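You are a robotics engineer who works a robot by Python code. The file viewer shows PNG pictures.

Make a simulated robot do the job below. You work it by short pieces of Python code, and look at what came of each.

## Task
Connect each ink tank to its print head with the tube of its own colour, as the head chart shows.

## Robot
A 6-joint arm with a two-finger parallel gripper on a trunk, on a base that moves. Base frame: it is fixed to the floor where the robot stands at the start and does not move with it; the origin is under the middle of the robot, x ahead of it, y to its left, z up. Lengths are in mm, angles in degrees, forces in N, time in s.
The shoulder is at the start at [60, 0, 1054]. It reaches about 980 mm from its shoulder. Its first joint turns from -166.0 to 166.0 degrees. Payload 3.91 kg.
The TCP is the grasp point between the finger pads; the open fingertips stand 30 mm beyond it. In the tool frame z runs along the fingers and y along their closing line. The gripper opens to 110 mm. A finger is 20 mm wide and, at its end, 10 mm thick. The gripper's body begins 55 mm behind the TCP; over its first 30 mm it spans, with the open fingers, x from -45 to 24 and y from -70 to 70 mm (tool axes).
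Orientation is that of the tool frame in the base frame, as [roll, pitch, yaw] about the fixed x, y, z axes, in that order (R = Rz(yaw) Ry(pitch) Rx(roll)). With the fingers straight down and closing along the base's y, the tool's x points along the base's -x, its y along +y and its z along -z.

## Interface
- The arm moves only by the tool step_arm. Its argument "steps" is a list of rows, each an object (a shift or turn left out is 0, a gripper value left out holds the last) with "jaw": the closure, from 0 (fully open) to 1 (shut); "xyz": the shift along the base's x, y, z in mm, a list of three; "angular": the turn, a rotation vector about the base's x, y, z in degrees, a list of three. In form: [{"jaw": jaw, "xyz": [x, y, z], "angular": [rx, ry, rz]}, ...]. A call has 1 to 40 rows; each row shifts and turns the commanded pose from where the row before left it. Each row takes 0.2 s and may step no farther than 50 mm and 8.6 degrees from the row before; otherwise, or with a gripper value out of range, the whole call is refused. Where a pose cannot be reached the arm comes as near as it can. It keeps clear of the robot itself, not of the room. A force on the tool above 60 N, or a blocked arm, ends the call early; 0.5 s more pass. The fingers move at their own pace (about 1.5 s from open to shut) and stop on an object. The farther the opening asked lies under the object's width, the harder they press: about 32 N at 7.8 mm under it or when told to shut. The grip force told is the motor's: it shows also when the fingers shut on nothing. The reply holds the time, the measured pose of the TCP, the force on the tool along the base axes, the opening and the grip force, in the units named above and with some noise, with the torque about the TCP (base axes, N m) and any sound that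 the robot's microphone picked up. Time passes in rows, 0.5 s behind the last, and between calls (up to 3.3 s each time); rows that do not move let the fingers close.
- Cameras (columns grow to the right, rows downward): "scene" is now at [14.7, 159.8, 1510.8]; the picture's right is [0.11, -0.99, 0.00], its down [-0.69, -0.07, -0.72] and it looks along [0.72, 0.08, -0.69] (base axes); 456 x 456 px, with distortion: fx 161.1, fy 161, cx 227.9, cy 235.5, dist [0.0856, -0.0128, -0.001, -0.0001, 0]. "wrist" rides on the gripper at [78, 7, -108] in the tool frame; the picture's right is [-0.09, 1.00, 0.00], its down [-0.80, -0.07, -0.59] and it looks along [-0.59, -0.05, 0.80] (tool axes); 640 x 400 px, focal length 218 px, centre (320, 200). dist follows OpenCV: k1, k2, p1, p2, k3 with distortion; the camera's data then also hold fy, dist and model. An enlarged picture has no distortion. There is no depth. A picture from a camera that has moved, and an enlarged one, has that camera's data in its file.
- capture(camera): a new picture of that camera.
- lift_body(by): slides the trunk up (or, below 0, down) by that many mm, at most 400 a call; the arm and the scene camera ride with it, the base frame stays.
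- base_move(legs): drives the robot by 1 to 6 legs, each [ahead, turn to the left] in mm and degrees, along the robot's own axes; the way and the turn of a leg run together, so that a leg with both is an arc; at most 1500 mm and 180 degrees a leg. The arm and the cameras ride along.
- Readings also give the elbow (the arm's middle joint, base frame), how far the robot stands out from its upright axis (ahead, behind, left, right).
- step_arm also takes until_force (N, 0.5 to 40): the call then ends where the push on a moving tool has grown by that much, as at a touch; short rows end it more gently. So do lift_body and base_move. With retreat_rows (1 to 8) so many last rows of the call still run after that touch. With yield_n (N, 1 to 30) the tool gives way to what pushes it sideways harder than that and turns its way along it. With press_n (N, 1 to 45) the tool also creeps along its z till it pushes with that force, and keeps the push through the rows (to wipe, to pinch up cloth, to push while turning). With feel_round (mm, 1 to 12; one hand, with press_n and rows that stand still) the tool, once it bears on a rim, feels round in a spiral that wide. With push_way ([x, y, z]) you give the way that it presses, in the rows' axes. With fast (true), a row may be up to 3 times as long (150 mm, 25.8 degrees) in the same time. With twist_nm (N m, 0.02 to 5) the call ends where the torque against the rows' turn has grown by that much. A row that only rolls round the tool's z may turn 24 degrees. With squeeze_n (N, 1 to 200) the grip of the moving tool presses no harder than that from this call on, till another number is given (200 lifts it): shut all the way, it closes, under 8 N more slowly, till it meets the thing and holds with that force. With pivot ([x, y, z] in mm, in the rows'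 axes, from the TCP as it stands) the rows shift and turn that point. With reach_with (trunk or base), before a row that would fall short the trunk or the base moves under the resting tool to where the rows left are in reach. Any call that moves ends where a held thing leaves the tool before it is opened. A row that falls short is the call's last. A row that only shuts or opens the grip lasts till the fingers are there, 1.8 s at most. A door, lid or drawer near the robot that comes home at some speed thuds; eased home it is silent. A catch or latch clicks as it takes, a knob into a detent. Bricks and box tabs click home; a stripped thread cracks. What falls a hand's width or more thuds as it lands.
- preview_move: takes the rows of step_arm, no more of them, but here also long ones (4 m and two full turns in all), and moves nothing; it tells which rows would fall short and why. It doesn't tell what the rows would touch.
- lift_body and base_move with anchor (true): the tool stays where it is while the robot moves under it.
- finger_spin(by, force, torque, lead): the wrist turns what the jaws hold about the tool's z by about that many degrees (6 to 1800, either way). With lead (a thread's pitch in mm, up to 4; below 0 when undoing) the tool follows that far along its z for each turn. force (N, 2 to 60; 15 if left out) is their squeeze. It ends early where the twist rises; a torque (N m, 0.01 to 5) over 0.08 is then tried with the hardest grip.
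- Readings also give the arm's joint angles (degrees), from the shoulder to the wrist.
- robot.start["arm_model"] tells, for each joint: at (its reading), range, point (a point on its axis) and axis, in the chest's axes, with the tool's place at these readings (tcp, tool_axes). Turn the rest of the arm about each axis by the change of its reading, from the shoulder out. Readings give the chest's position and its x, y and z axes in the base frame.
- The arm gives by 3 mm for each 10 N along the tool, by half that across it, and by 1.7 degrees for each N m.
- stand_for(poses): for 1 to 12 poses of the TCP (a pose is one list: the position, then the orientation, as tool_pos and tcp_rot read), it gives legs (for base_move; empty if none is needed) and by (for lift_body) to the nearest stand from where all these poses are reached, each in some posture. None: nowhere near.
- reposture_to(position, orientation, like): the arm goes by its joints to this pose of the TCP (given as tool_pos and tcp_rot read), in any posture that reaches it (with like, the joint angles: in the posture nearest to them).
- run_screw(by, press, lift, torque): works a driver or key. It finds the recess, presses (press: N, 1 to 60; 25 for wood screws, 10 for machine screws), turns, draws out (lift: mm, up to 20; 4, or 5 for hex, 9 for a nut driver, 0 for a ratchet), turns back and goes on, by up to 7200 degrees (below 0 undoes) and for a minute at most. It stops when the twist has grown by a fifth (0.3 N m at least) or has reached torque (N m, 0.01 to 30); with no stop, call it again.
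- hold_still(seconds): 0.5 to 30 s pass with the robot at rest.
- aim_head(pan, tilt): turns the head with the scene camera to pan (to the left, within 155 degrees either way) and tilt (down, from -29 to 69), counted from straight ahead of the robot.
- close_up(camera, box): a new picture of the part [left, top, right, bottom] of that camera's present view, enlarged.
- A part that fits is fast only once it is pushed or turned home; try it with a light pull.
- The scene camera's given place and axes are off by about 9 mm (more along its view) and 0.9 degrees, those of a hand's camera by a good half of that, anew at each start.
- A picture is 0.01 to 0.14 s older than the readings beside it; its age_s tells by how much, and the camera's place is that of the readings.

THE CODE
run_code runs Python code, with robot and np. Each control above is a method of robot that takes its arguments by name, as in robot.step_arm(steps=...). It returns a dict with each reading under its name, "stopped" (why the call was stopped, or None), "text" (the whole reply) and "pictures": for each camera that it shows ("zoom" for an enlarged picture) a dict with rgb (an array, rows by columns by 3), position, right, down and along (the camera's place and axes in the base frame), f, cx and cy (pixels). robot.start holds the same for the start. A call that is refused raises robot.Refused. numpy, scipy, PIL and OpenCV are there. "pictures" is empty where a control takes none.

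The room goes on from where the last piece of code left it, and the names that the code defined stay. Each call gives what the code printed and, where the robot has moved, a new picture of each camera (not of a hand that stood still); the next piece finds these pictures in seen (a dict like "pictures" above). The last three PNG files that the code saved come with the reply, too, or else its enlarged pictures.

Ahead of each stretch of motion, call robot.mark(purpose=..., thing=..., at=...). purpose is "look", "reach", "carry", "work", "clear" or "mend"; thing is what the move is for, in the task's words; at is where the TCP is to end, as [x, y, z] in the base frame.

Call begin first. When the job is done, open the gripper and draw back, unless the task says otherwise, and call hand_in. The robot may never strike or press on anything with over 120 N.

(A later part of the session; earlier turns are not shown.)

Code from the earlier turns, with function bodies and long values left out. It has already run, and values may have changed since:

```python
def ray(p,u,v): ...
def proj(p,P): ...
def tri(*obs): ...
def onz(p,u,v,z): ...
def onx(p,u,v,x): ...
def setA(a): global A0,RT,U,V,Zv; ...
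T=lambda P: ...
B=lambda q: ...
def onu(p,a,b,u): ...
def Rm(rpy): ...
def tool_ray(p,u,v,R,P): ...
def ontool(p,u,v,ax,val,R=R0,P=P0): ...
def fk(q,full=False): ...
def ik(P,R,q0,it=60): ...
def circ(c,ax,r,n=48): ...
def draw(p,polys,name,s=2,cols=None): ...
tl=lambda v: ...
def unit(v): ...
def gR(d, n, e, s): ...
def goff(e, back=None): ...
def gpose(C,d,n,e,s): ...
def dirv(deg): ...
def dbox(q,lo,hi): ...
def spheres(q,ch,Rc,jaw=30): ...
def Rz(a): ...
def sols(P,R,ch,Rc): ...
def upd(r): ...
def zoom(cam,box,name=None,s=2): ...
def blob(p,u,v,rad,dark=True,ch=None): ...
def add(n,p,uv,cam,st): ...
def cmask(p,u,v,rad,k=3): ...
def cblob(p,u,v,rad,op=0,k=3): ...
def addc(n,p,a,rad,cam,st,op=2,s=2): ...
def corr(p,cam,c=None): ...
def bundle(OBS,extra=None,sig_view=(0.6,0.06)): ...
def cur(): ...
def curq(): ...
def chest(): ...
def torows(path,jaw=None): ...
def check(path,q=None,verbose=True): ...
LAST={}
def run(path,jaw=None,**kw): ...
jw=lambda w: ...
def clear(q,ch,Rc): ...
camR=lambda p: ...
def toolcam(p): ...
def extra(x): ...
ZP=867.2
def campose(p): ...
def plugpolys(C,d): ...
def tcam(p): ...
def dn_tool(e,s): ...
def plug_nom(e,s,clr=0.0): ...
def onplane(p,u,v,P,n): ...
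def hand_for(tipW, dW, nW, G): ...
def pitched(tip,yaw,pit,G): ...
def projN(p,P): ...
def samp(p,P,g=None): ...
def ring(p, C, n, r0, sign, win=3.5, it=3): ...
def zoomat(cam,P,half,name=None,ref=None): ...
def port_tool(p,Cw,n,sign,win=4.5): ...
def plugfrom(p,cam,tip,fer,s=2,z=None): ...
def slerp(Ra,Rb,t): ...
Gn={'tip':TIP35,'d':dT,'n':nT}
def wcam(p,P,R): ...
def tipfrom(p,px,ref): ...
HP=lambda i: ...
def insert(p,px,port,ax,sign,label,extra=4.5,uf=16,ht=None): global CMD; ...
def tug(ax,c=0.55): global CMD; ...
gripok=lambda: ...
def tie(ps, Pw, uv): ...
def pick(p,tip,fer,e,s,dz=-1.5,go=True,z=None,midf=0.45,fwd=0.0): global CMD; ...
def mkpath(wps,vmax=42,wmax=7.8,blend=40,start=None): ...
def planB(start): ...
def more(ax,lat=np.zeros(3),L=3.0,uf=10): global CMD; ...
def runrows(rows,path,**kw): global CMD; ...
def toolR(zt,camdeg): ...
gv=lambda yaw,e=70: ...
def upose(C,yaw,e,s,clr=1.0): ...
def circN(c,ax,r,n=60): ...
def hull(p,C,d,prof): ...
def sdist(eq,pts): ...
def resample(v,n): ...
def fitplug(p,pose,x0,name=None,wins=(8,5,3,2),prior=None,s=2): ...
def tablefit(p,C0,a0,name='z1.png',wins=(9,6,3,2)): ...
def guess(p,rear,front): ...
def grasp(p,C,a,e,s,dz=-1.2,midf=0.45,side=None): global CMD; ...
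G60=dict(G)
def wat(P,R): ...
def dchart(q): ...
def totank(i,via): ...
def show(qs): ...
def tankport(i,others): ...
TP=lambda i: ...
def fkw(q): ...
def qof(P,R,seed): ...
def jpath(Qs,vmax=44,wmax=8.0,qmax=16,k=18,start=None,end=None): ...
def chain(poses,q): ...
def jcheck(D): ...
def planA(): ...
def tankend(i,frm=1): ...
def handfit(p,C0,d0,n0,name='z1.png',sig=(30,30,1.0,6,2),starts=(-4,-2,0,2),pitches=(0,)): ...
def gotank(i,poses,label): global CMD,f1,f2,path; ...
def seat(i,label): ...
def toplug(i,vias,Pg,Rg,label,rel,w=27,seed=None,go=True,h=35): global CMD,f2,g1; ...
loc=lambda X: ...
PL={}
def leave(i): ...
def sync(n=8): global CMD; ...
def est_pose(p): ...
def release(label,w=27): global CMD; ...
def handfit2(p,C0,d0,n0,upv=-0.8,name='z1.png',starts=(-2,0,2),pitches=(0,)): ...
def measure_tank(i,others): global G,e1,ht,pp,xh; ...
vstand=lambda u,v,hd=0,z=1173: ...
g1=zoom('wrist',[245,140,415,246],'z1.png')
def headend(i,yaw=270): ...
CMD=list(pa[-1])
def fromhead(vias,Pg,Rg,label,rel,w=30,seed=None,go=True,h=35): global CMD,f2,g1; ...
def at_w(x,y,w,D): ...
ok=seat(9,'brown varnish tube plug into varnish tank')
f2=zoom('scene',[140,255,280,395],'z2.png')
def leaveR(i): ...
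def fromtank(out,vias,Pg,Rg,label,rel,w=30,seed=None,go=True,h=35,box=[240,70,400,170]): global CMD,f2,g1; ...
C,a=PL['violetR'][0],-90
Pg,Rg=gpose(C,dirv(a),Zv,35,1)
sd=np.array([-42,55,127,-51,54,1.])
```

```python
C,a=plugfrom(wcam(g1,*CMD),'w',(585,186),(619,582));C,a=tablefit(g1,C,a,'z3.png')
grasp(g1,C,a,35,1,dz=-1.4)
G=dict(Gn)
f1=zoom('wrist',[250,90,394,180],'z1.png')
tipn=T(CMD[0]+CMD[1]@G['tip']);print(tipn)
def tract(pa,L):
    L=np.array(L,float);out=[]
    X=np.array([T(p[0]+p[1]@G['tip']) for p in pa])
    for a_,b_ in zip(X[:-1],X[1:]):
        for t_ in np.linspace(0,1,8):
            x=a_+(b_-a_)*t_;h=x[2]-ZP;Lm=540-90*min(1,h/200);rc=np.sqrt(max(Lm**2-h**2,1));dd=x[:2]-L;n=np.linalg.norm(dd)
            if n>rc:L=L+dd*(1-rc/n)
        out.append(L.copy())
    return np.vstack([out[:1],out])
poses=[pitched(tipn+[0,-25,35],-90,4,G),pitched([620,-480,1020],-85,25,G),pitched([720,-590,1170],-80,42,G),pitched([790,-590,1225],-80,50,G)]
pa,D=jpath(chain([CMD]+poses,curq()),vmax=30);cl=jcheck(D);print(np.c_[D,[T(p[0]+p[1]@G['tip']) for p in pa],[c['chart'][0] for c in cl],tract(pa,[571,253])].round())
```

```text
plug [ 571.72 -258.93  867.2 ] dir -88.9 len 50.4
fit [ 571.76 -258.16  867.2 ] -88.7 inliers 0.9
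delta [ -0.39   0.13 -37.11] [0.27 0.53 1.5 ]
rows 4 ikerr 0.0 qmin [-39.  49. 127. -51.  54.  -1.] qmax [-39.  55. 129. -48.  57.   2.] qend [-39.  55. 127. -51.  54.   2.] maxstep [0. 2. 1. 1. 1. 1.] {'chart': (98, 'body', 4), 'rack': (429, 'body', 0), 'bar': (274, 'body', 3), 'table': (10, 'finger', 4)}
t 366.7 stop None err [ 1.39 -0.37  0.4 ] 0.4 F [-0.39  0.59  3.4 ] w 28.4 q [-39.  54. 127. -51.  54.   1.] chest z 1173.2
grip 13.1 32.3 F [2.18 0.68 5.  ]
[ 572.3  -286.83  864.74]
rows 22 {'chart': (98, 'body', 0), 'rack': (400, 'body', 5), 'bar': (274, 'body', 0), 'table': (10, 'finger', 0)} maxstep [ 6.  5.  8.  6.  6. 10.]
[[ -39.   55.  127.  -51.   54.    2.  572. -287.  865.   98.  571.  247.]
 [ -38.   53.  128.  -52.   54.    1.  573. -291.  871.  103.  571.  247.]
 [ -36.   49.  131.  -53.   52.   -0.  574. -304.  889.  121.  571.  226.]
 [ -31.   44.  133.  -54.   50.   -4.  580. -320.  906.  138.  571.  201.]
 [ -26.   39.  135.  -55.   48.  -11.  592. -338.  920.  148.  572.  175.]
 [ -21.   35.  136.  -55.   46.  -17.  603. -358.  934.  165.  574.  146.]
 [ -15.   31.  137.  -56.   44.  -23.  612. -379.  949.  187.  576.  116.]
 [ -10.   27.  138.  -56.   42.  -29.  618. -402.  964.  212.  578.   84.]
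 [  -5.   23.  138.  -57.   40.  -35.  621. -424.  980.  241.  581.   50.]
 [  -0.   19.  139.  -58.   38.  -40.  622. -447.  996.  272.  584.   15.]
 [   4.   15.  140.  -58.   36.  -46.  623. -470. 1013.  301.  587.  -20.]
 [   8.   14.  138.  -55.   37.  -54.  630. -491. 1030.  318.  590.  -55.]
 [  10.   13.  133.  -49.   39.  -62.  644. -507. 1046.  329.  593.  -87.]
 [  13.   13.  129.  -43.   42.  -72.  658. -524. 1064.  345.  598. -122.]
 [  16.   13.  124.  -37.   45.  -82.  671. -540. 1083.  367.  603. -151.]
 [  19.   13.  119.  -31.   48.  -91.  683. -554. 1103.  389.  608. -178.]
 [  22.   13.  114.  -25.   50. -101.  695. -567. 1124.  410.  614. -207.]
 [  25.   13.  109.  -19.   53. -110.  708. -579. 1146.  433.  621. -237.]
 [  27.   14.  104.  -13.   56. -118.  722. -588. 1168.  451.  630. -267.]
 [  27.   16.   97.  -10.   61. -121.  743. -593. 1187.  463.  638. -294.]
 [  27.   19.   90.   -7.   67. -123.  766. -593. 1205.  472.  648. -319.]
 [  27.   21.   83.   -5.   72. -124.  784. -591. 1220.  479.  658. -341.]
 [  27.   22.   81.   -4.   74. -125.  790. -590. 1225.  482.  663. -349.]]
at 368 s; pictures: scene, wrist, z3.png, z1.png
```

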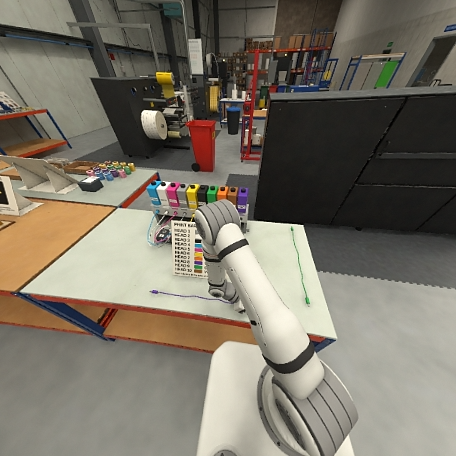

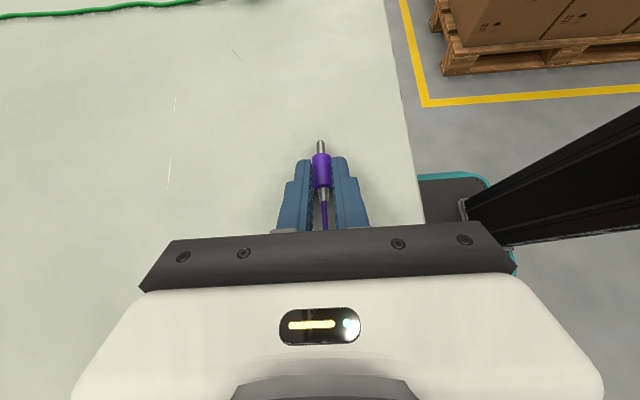

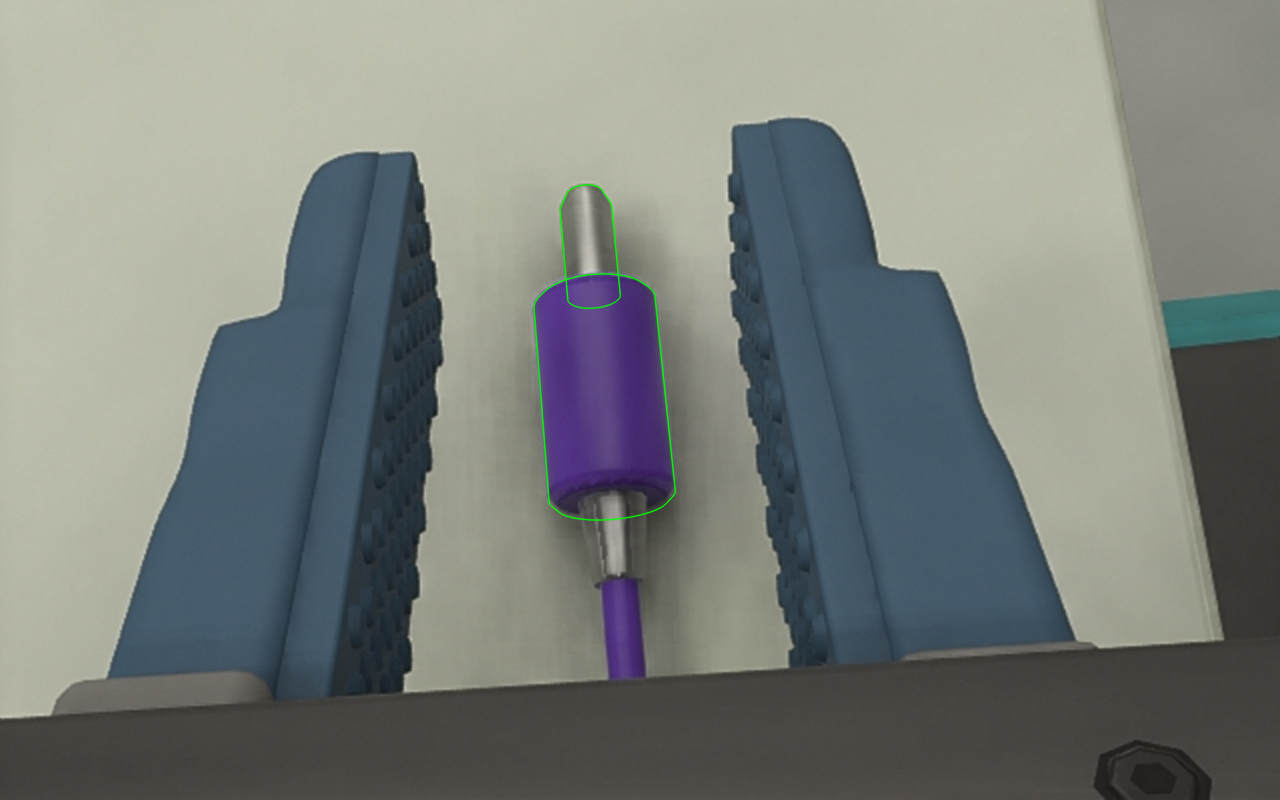

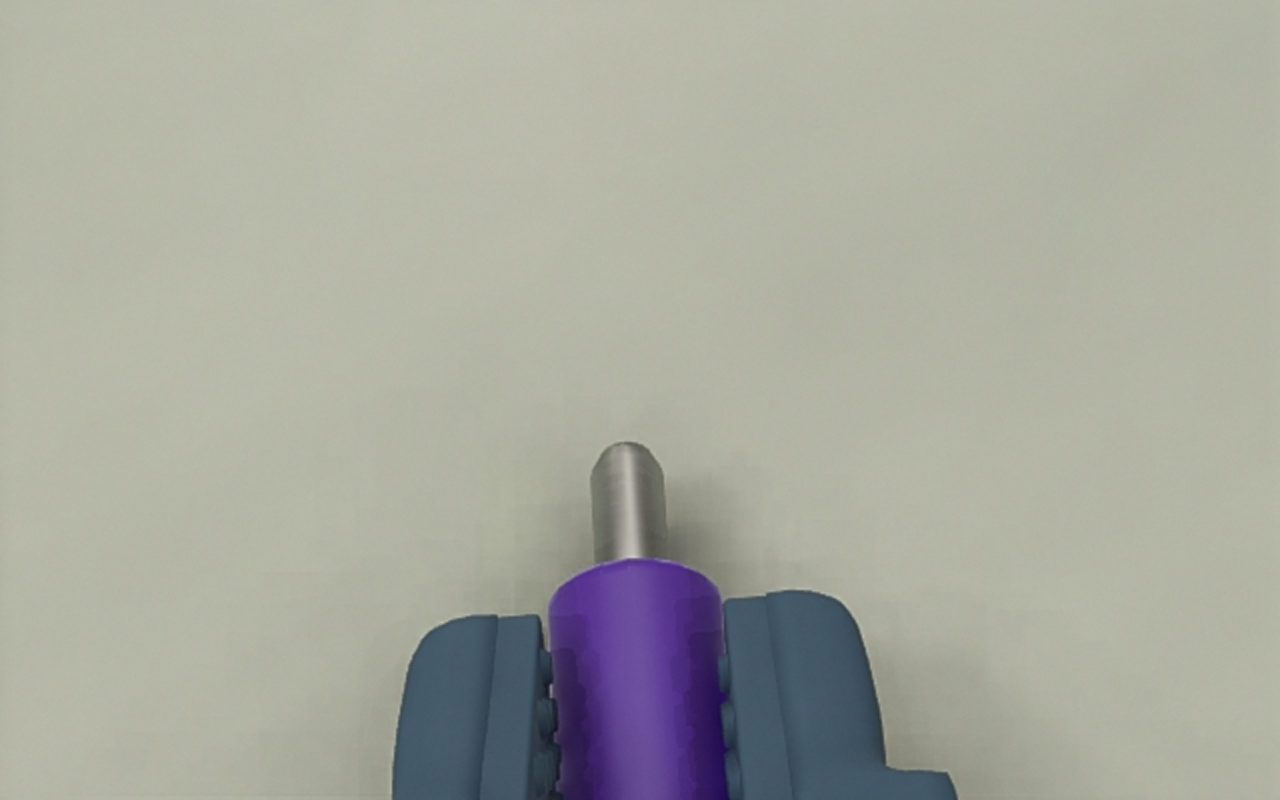

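```python
pa,D=jpath(chain([CMD]+poses,curq()),vmax=32);pa[0]=tuple(CMD)
assert 'every row' in robot.preview_move(steps=torows(pa))['text']
robot.mark(purpose='carry',thing='violet tube, clear of the head chart',at=pa[-1][0].tolist());r=run(pa);CMD=list(pa[-1]);print(gripok())
f2=zoom('scene',[180,195,320,335],'z2.png')
```

```text
t 372.2 stop None err [ 0.37 -0.47 -0.79] 0.47 F [-0.61 -0.49 -0.4 ] w 13.1 q [  27.   22.   81.   -4.   74. -125.] chest z 1173.1
True
at 372 s; pictures: scene, wrist, z2.png
```

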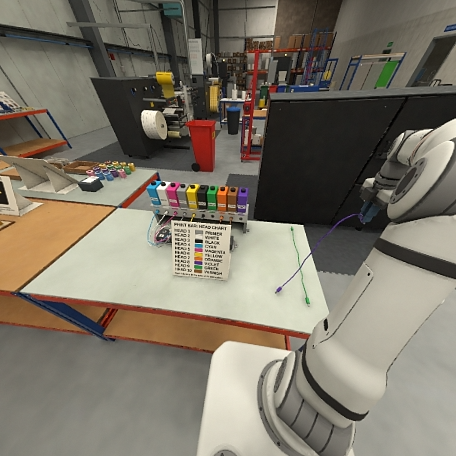

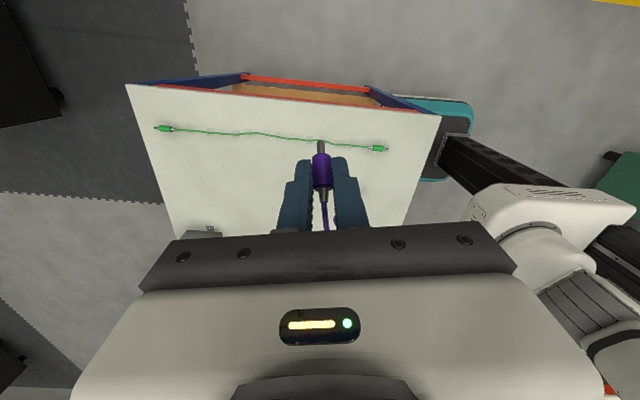

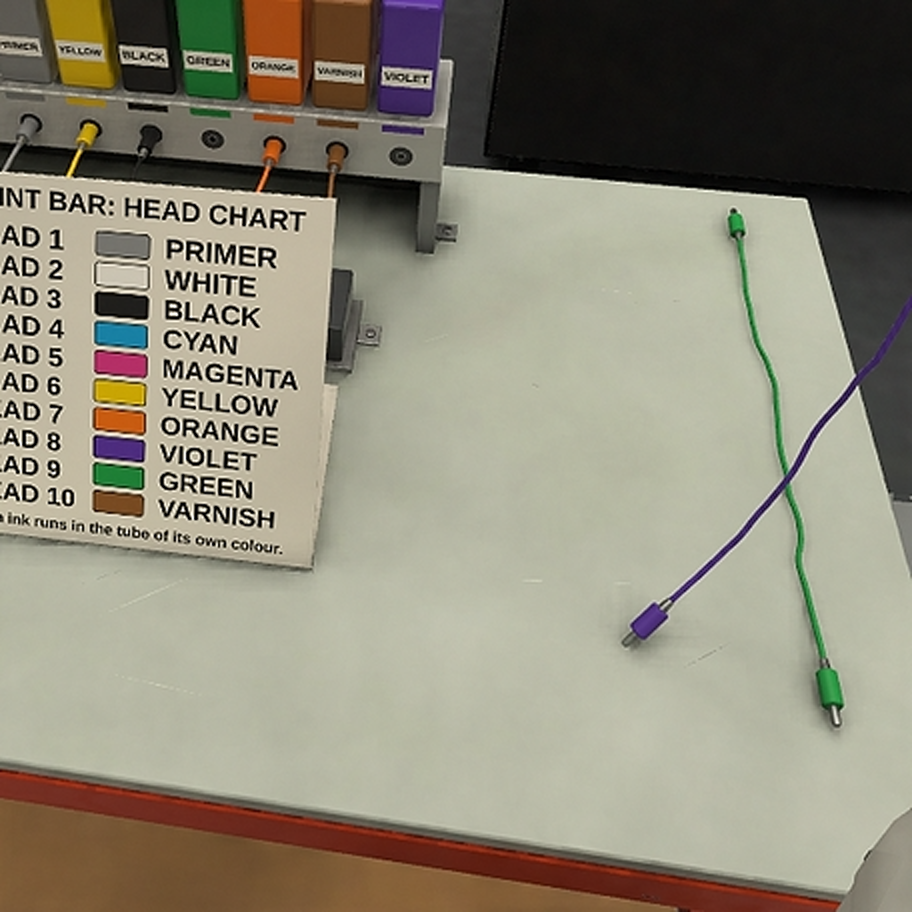

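```python
def headend2(i,yaw=270):
    t=T(HP(i));return [pitched(t+[19,-40,112],yaw,88,G),pitched(t+[19,-4,72],yaw,90,G),pitched(t+[14,0,28],yaw,90,G),pitched(t+[0,0,11],yaw,90,G)]
poses=[pitched([920,-470,1165],-84,60,G),pitched([968,-290,1105],-88,74,G),pitched([968,-120,1050],-90,84,G)]+headend2(8)
pa,D=jpath(chain([CMD]+poses,curq()),vmax=32,k=12);cl=jcheck(D);print(np.c_[D,[T(p[0]+p[1]@G['tip']) for p in pa],[c['chart'][0] for c in cl],[c['rack'][0] for c in cl],tract(pa,[665,-355])].round().astype(int));pa[0]=tuple(CMD)
print(robot.preview_move(steps=torows(pa))['text'])
```

```text
rows 26 {'chart': (49, 'fore', 26), 'rack': (38, 'body', 19), 'bar': (49, 'finger', 26), 'table': (100, 'finger', 26)} maxstep [2. 3. 4. 3. 3. 3.]
[[  27   22   81   -4   74 -125  790 -590 1225  482  485  665 -355]
 [  26   24   79   -4   74 -124  801 -583 1221  475  474  665 -355]
 [  24   27   76   -2   76 -121  826 -565 1212  459  447  665 -355]
 [  23   30   72    0   77 -119  851 -546 1203  442  419  665 -355]
 [  21   33   69    1   78 -117  872 -526 1193  426  392  665 -355]
 [  19   36   65    3   79 -115  893 -503 1181  407  363  665 -355]
 [  17   39   62    4   81 -112  913 -480 1170  387  334  665 -355]
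 [  15   41   60    6   81 -110  927 -452 1158  364  305  665 -355]
 [  13   42   59    9   80 -108  938 -422 1147  338  276  665 -355]
 [  11   44   59   11   80 -107  947 -391 1137  311  247  665 -355]
 [  10   45   58   14   79 -105  955 -362 1127  285  218  665 -355]
 [   8   46   58   16   78 -103  962 -330 1117  259  188  665 -355]
 [   6   48   58   19   78 -101  967 -298 1107  233  159  665 -355]
 [   4   48   58   21   76 -100  970 -266 1097  208  131  665 -355]
 [   2   49   59   23   74  -99  972 -234 1087  184  105  665 -355]
 [   0   50   60   26   72  -98  973 -202 1076  161   83  665 -355]
 [  -2   50   61   28   70  -98  972 -171 1066  140   61  665 -355]
 [  -4   51   62   30   68  -97  970 -140 1057  124   45  665 -355]
 [  -6   52   62   32   66  -96  969 -109 1048  104   39  665 -355]
 [  -8   53   60   33   65  -94  970  -77 1042   90   38  665 -355]
 [ -10   54   59   35   64  -93  970  -45 1036   84   38  667 -353]
 [ -13   56   58   36   63  -91  968  -13 1030   79   40  678 -341]
 [ -15   58   56   37   61  -91  967   15 1016   78   41  684 -334]
 [ -16   60   55   39   59  -92  967   34  993   78   41  684 -334]
 [ -16   62   56   41   57  -93  964   43  964   80   44  684 -334]
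 [ -17   63   59   42   54  -96  955   45  936   59   45  684 -334]
 [ -17   63   61   43   52  -98  948   45  925   49   52  684 -334]]
every row is in reach
at 373 s; pictures: scene, wrist
```

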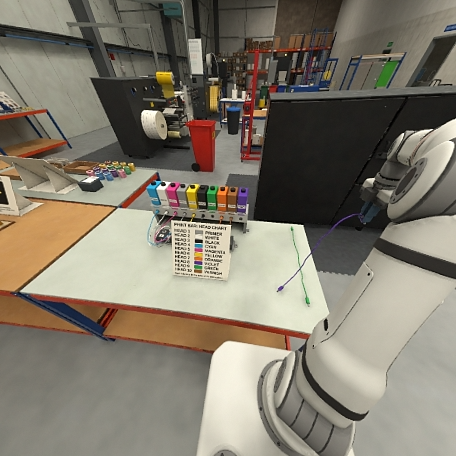

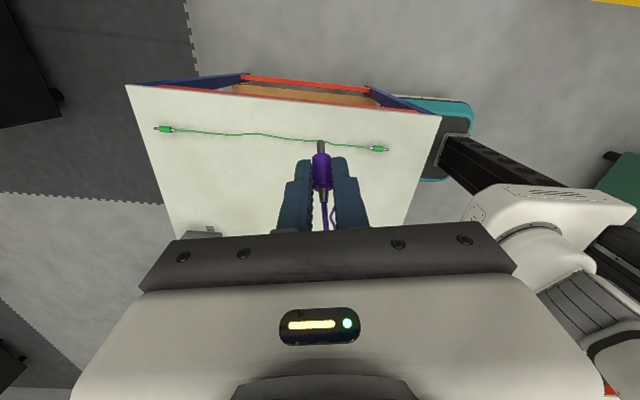

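```python
robot.mark(purpose='carry',thing='violet tube plug to head 8',at=pa[-1][0].tolist());r=run(pa);CMD=list(pa[-1]);print(gripok());sync()
f1=zoom('wrist',[250,90,394,180],'z1.png');f2=zoom('scene',[180,195,320,335],'z2.png')
```

```text
t 378.4 stop None err [ 0.01 -0.58  1.17] 0.34 F [ 0.37  0.33 -0.1 ] w 13.1 q [-17.  63.  61.  44.  53. -98.] chest z 1173.1
True
sync [ 0.14 -0.2   1.07] sd [0.  0.1 0. ] 0.45
at 378 s; pictures: scene, wrist, z1.png, z2.png
```

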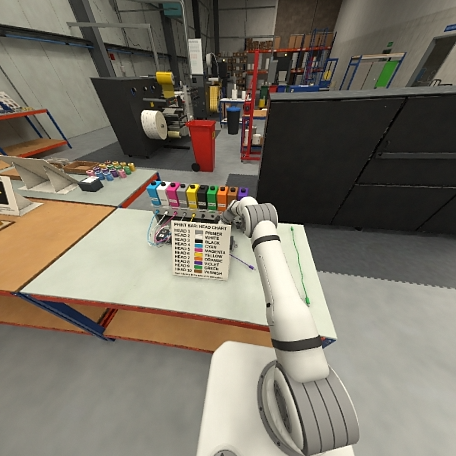

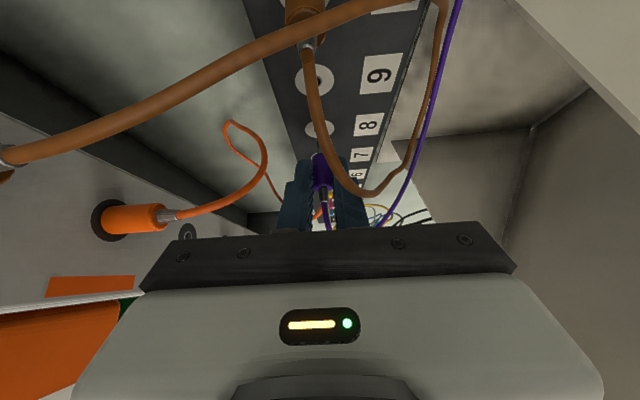

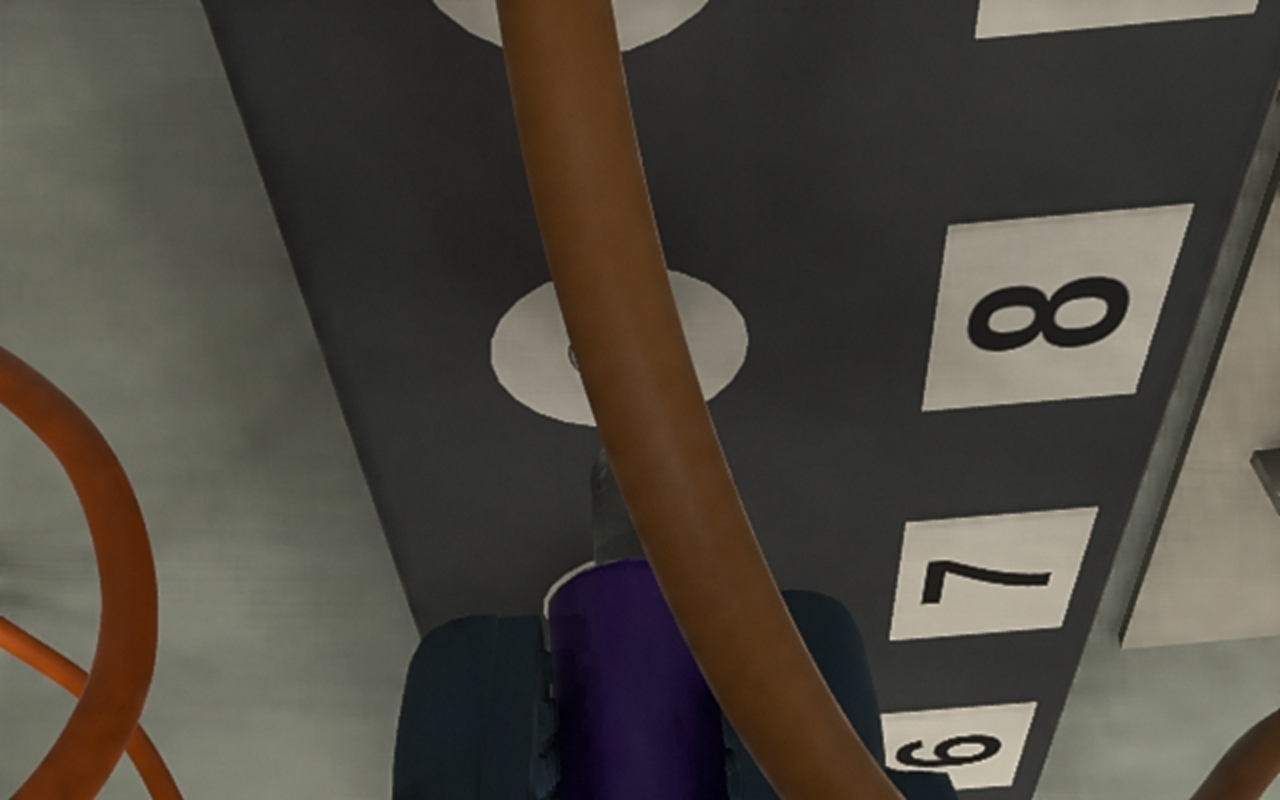

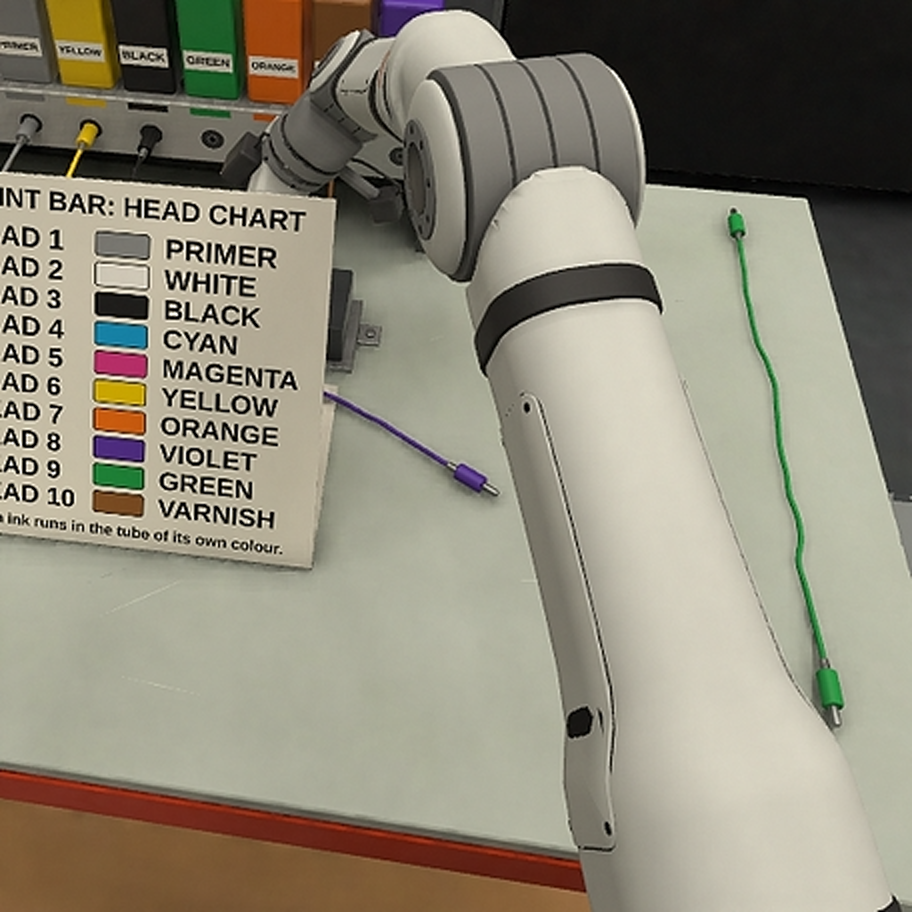

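```python
h8=port_tool(f1,HP(8),Zv,1)
w9=zoom('wrist',[250,30,394,120],'z3.png');h9=port_tool(w9,HP(9),Zv,1)
Rt=CMD[1];print(T(Rt@(h9-h8)), T(CMD[0]+Rt@h8),T(CMD[0]+Rt@h9))
d98=T(Rt@(h9-h8))
if abs(d98[0])<1.2 and abs(d98[1]+46)<1.5:
    ok=insert(f1,(627,442),HP(8),-Zv,1,'violet tube plug into head 8',extra=5.5,ht=h8);print(ok)
    if ok is False and not LAST['r']['stopped']: ok=more(-Zv)
    if ok: tug(-Zv)
    f1=zoom('wrist',[250,90,394,180],'z1.png')
```

```text
ring r 11.54 share 0.72 rms 0.05 world [947.4   45.15 914.86]
ring r 11.53 share 0.78 rms 0.03 world [947.47  -0.75 914.78]
[  0.05 -45.9   -0.08] [947.39  45.11 914.88] [947.45  -0.79 914.79]
lateral [0.2  0.17 0.  ] gap 10.7 axis [-0.  0. -1.]
stop None ['heard: snap'] F [-1.99  3.26  9.  ] tq [0.26, 0.15, 0.06]
True
tug 6.6 F [-0.82  2.   -1.8 ] []
at 382 s; pictures: scene, wrist, z3.png, z1.png
```

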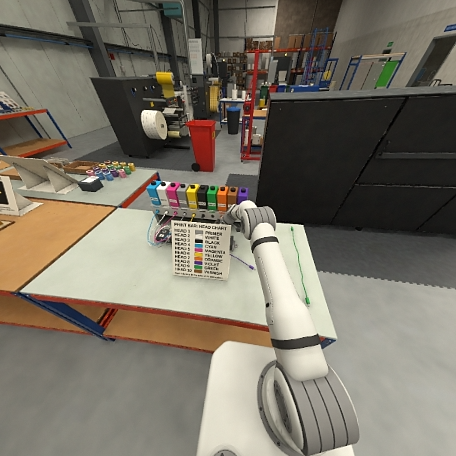

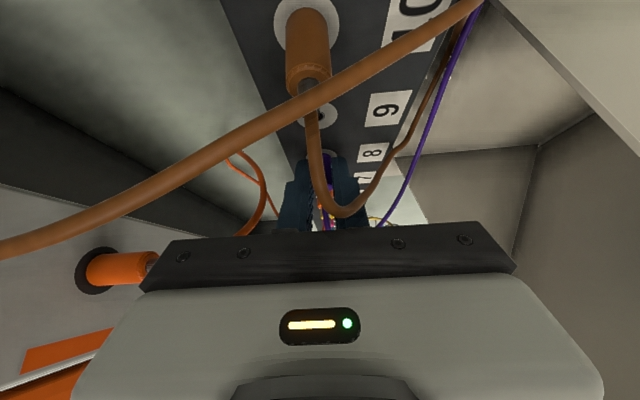

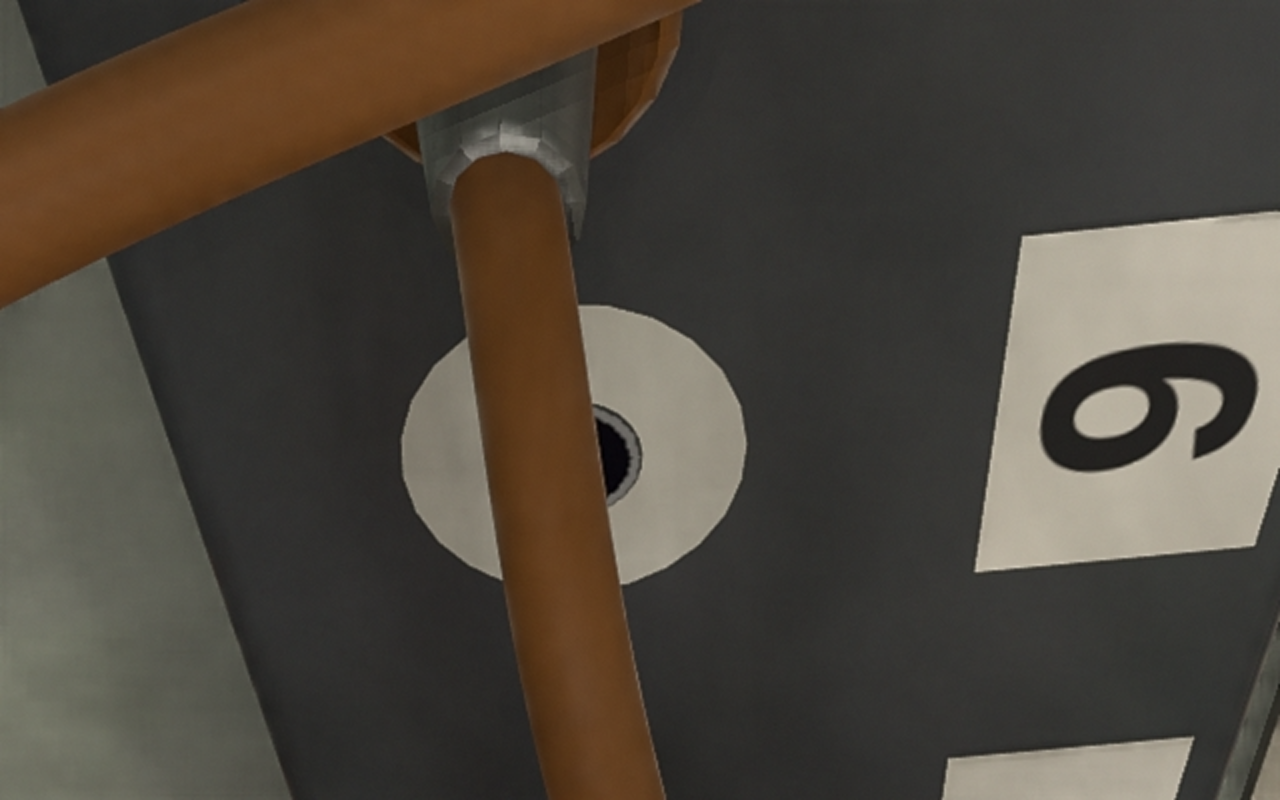

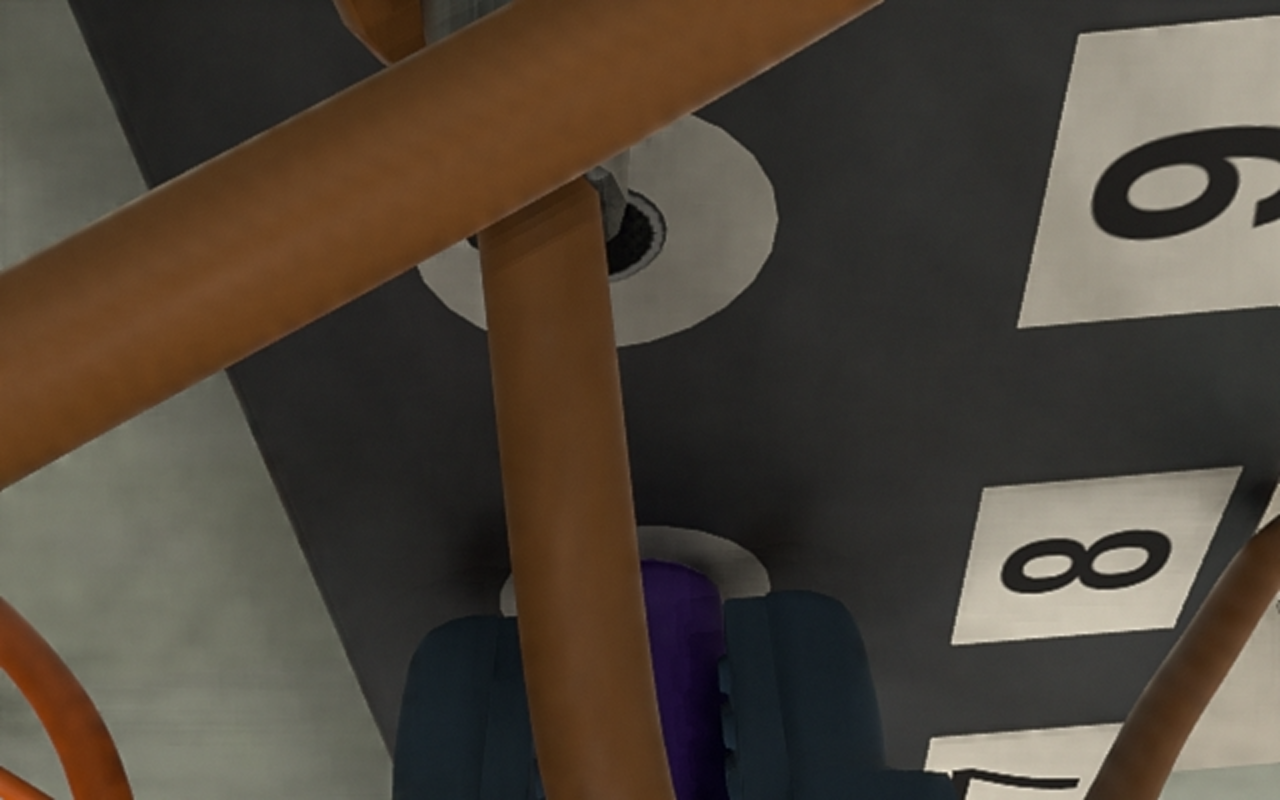

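```python
H9=B([947.45,-0.8,914.8])
C=PL['greenN'][0];Pg,Rg=gpose(C,dirv(180),Zv,35,1);sd=np.array([17,63,91,-13,80,-7.])
def outhead():
    P,R=CMD;return [(P-R[:,2]*24+[0,0,14]+U*2,R),(P-R[:,2]*60+[0,0,45]+U*8,R),(P+B([5,-150,110]),R)]
fromtank(outhead(),[[6,48,82,20,64,-65]],Pg,Rg,'','',seed=sd,go=False)
```

```text
rows 24 {'chart': (37, 'fore', 0), 'rack': (49, 'body', 2), 'bar': (26, 'finger', 0), 'table': (46, 'finger', 24)} maxstep [3. 3. 3. 4. 3. 7.]
q end [ 18.  59.  94. -14.  82.  -8.] at grasp [ 18.  63.  91. -14.  80.  -7.]
[[ -17.   65.   61.   44.   52. -100.  948.   25.  953.   37.   51.]
 [ -17.   64.   61.   44.   52.  -99.  949.   21.  964.   46.   51.]
 [ -16.   61.   62.   43.   54.  -98.  952.    9.  995.   70.   49.]
 [ -14.   58.   62.   41.   57.  -97.  955.   -7. 1030.   68.   52.]
 [ -12.   56.   64.   41.   59.  -98.  958.  -38. 1050.   70.   50.]
 [  -8.   54.   66.   41.   61. -101.  957.  -80. 1057.   72.   50.]
 [  -5.   52.   69.   40.   62. -103.  953. -119. 1059.   85.   54.]
 [  -3.   51.   71.   38.   62.  -99.  945. -150. 1054.  100.   68.]
 [  -1.   51.   73.   34.   62.  -93.  934. -180. 1045.  114.   92.]
 [   0.   50.   75.   31.   63.  -86.  922. -209. 1036.  131.  116.]
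 [   2.   49.   77.   28.   63.  -80.  909. -237. 1028.  148.  139.]
 [   4.   49.   79.   24.   64.  -73.  895. -264. 1022.  166.  161.]
 [   5.   48.   81.   21.   64.  -67.  879. -291. 1014.  184.  185.]
 [   7.   48.   83.   17.   66.  -61.  858. -314. 1005.  201.  211.]
 [   8.   49.   84.   14.   68.  -55.  837. -334.  995.  215.  234.]
 [   9.   49.   86.   11.   70.  -49.  815. -354.  986.  229.  256.]
 [  11.   50.   87.    7.   72.  -43.  791. -374.  979.  244.  276.]
 [  12.   50.   89.    3.   75.  -37.  768. -394.  974.  259.  296.]
 [  13.   51.   90.   -0.   77.  -32.  746. -412.  970.  274.  311.]
 [  15.   51.   91.   -3.   79.  -26.  723. -430.  969.  289.  325.]
 [  16.   52.   93.   -7.   81.  -20.  700. -448.  968.  305.  337.]
 [  17.   52.   94.  -11.   83.  -14.  678. -465.  969.  321.  349.]
 [  18.   54.   95.  -13.   84.  -10.  664. -477.  958.  332.  356.]
 [  18.   57.   94.  -14.   83.   -8.  660. -480.  933.  334.  356.]
 [  18.   59.   94.  -14.   82.   -8.  659. -480.  921.  334.  356.]]
every row is in reach
at 382 s; pictures: scene, wrist
```

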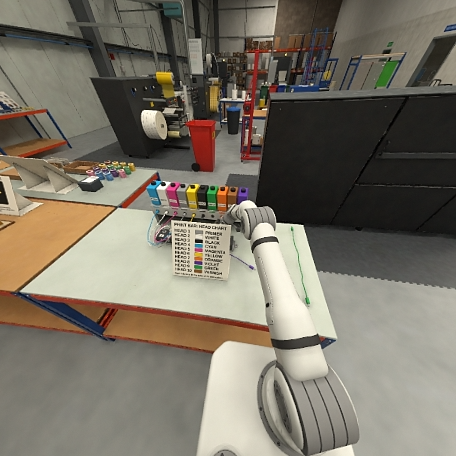

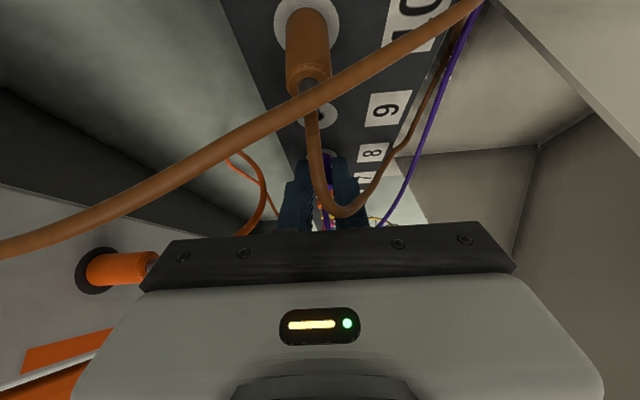

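```python
fromtank(outhead(),[[6,48,82,20,64,-65]],Pg,Rg,'green tube plug','violet tube plug',seed=sd,w=27,box=[245,140,415,246])
```

```text
rows 24 {'chart': (37, 'fore', 0), 'rack': (49, 'body', 2), 'bar': (26, 'finger', 0), 'table': (46, 'finger', 24)} maxstep [3. 3. 3. 4. 3. 7.]
q end [ 18.  59.  94. -14.  82.  -8.] at grasp [ 18.  63.  91. -14.  80.  -7.]
sync [ 0.43 -0.72 -0.22] sd [0.3 0.1 0.1] 0.08
t 387.6 stop None err [-1.23 -1.26 -1.63] 0.49 F [-0.02  0.41 -0.1 ] w 27.0 q [ 18.  59.  93. -14.  82.  -8.] chest z 1173.6
sync [ 0.45 -1.24 -1.48] sd [0.6 0.1 0.1] 0.45
at 388 s; pictures: scene, wrist, z1.png, z2.png
```

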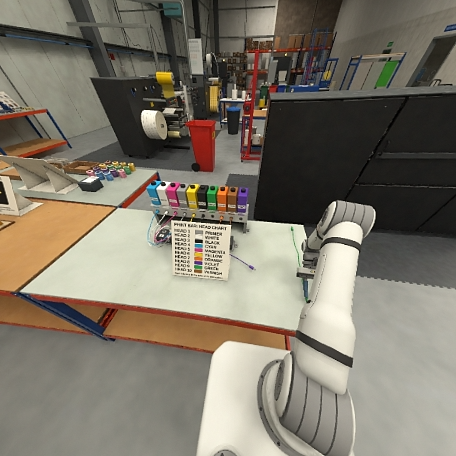

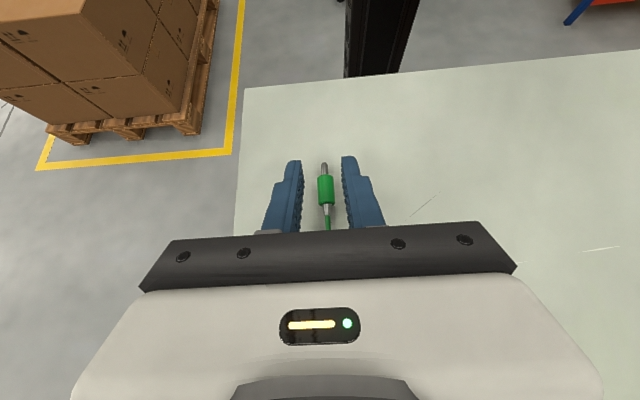

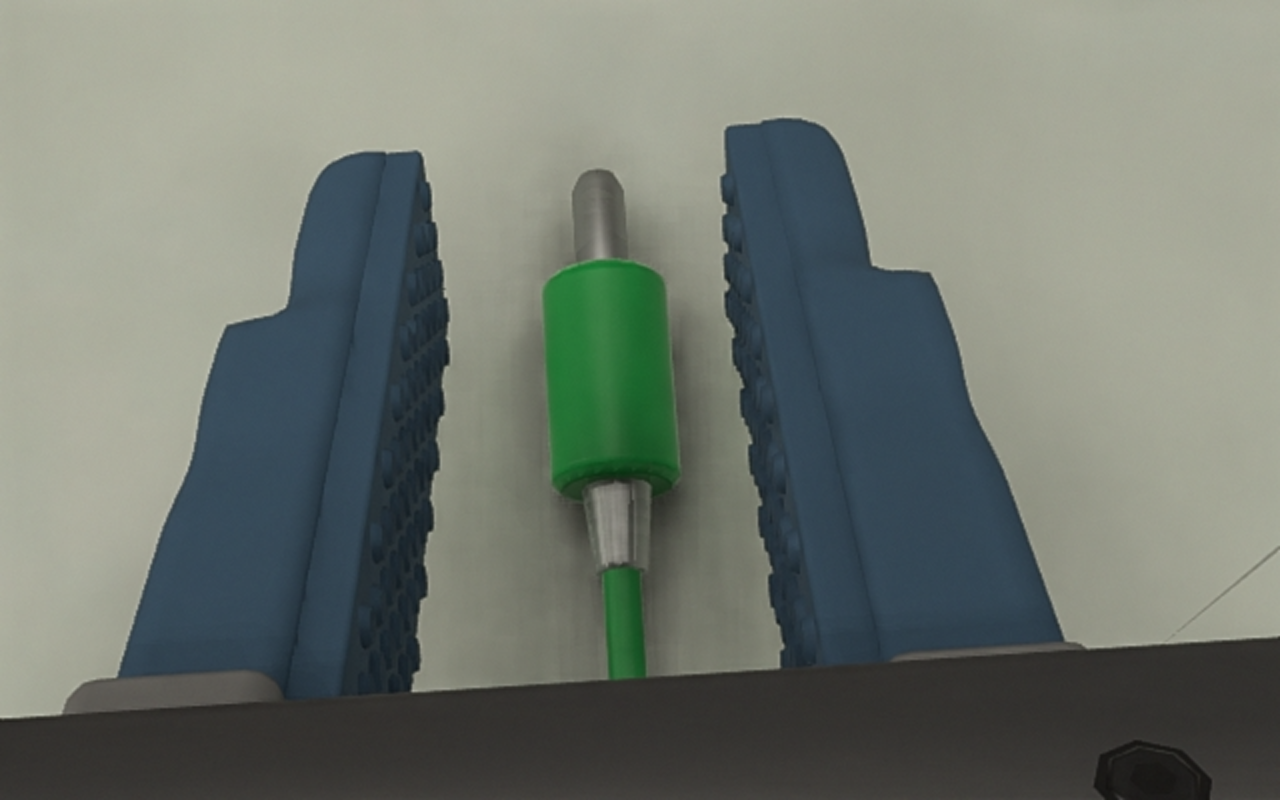

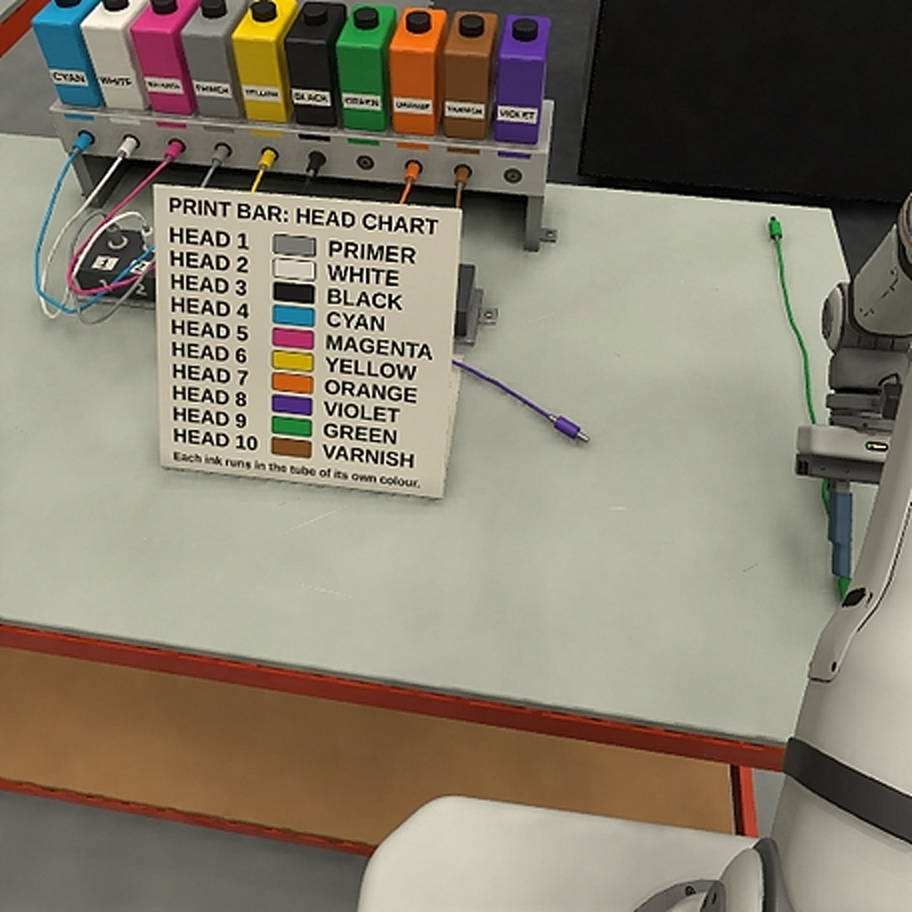

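```python
C,a=plugfrom(wcam(g1,*CMD),'w',(598,171),(623,570));C,a=tablefit(g1,C,a,'z3.png')
grasp(g1,C,a,35,1,dz=-1.4)
G=dict(Gn)
f1=zoom('wrist',[250,90,394,180],'z1.png')
tipn=T(CMD[0]+CMD[1]@G['tip']);print(tipn)
t=T(H9)
poses=[pitched(tipn+[0,2,45],180,4,G),pitched([635,-460,1040],-170,22,G),pitched([680,-420,1140],-155,38,G),pitched([810,-330,1140],-120,62,G),pitched([955,-140,1065],-95,84,G),
       pitched(t+[24,-30,115],270,89,G),pitched(t+[24,-2,70],270,90,G),pitched(t+[20,0,26],270,90,G),pitched(t+[0,0,11],270,90,G)]
pa,D=jpath(chain([CMD]+poses,curq()),vmax=34,k=12);cl=jcheck(D);print(np.c_[D,[T(p[0]+p[1]@G['tip']) for p in pa],[c['chart'][0] for c in cl],[c['rack'][0] for c in cl],tract(pa,[1146,-478])].round().astype(int));pa[0]=tuple(CMD)
print(robot.preview_move(steps=torows(pa)[:40])['text'])
```

```text
plug [ 637.01 -480.17  867.2 ] dir -179.8 len 50.2
fit [ 637.85 -480.31  867.2 ] -179.6 inliers 0.89
delta [ -0.28   1.06 -34.94] [ 0.27 -0.05  0.04]
rows 4 ikerr 0.0 qmin [ 18.  59.  91. -14.  79.  -8.] qmax [ 18.  63.  93. -14.  82.  -7.] qend [ 18.  63.  91. -14.  79.  -7.] maxstep [0. 2. 1. 0. 1. 0.] {'chart': (330, 'fore', 4), 'rack': (355, 'fore', 0), 'bar': (368, 'body', 3), 'table': (10, 'finger', 4)}
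t 388.7 stop None err [-1.2   0.41  1.  ] 0.27 F [-0.87 -0.74  1.2 ] w 27.0 q [ 18.  63.  91. -14.  80.  -8.] chest z 1174.0
grip 13.2 32.0 F [1.14 0.07 2.2 ]
[ 609.18 -480.38  864.74]
rows 31 {'chart': (71, 'fore', 31), 'rack': (36, 'body', 27), 'bar': (49, 'finger', 31), 'table': (10, 'finger', 0)} maxstep [2. 5. 4. 4. 3. 7.]
[[  18   63   91  -14   80   -7  609 -480  865  330  355 1145 -478]
 [  18   61   93  -14   79   -8  610 -480  877  334  356 1145 -478]
 [  18   56   96  -13   78   -8  611 -479  906  332  360 1132 -478]
 [  18   51   99  -13   77  -10  618 -476  935  328  362 1123 -478]
 [  17   45  101  -13   76  -11  626 -473  964  323  364 1112 -478]
 [  16   40  103  -13   75  -13  631 -469  992  319  361 1098 -478]
 [  15   35  106  -13   74  -15  634 -464 1021  317  364 1079 -477]
 [  14   29  107  -13   73  -17  641 -457 1049  314  369 1061 -477]
 [  13   25  107  -12   73  -21  654 -447 1074  309  373 1053 -476]
 [  12   22  107  -11   73  -24  666 -437 1101  307  379 1049 -476]
 [  10   18  106  -10   72  -28  677 -425 1128  306  383 1040 -475]
 [   9   16  105   -8   71  -33  693 -411 1138  297  375 1040 -475]
 [   8   17  104   -5   69  -40  717 -396 1136  283  358 1040 -475]
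 [   7   18  102   -2   66  -46  740 -380 1135  269  338 1040 -475]
 [   7   19  101    1   64  -53  763 -364 1135  258  317 1040 -475]
 [   6   19   99    4   61  -60  788 -346 1137  241  297 1040 -475]
 [   5   21   97    8   60  -67  811 -328 1138  224  277 1040 -475]
 [   4   24   94   11   60  -71  836 -304 1131  200  248 1040 -475]
 [   2   28   90   14   60  -75  859 -280 1121  178  218 1040 -475]
 [   1   31   86   18   61  -79  880 -255 1112  157  189 1040 -475]
 [   0   35   82   22   61  -82  901 -228 1101  138  157 1040 -475]
 [  -1   38   78   25   62  -86  920 -201 1090  123  127 1040 -475]
 [  -2   42   74   29   62  -90  938 -171 1078  112   95 1040 -475]
 [  -4   46   70   32   63  -94  953 -143 1067  107   67 1040 -475]
 [  -6   49   67   34   63  -94  962 -113 1056  101   49 1040 -475]
 [  -8   51   64   35   63  -94  967  -80 1046   89   42 1040 -475]
 [ -10   54   61   37   63  -94  970  -49 1036   84   38 1040 -475]
 [ -11   57   59   38   62  -95  972  -24 1018   83   36 1039 -466]
 [ -12   59   58   40   60  -96  972   -7  990   83   36 1039 -466]
 [ -13   61   59   41   58  -98  969   -2  960   86   38 1039 -466]
 [ -13   62   63   43   54 -101  957   -1  934   78   43 1039 -466]
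 [ -13   61   66   44   52 -103  947   -1  926   71   52 1039 -466]]
every row is in reach
at 389 s; pictures: scene, wrist, z3.png, z1.png
```

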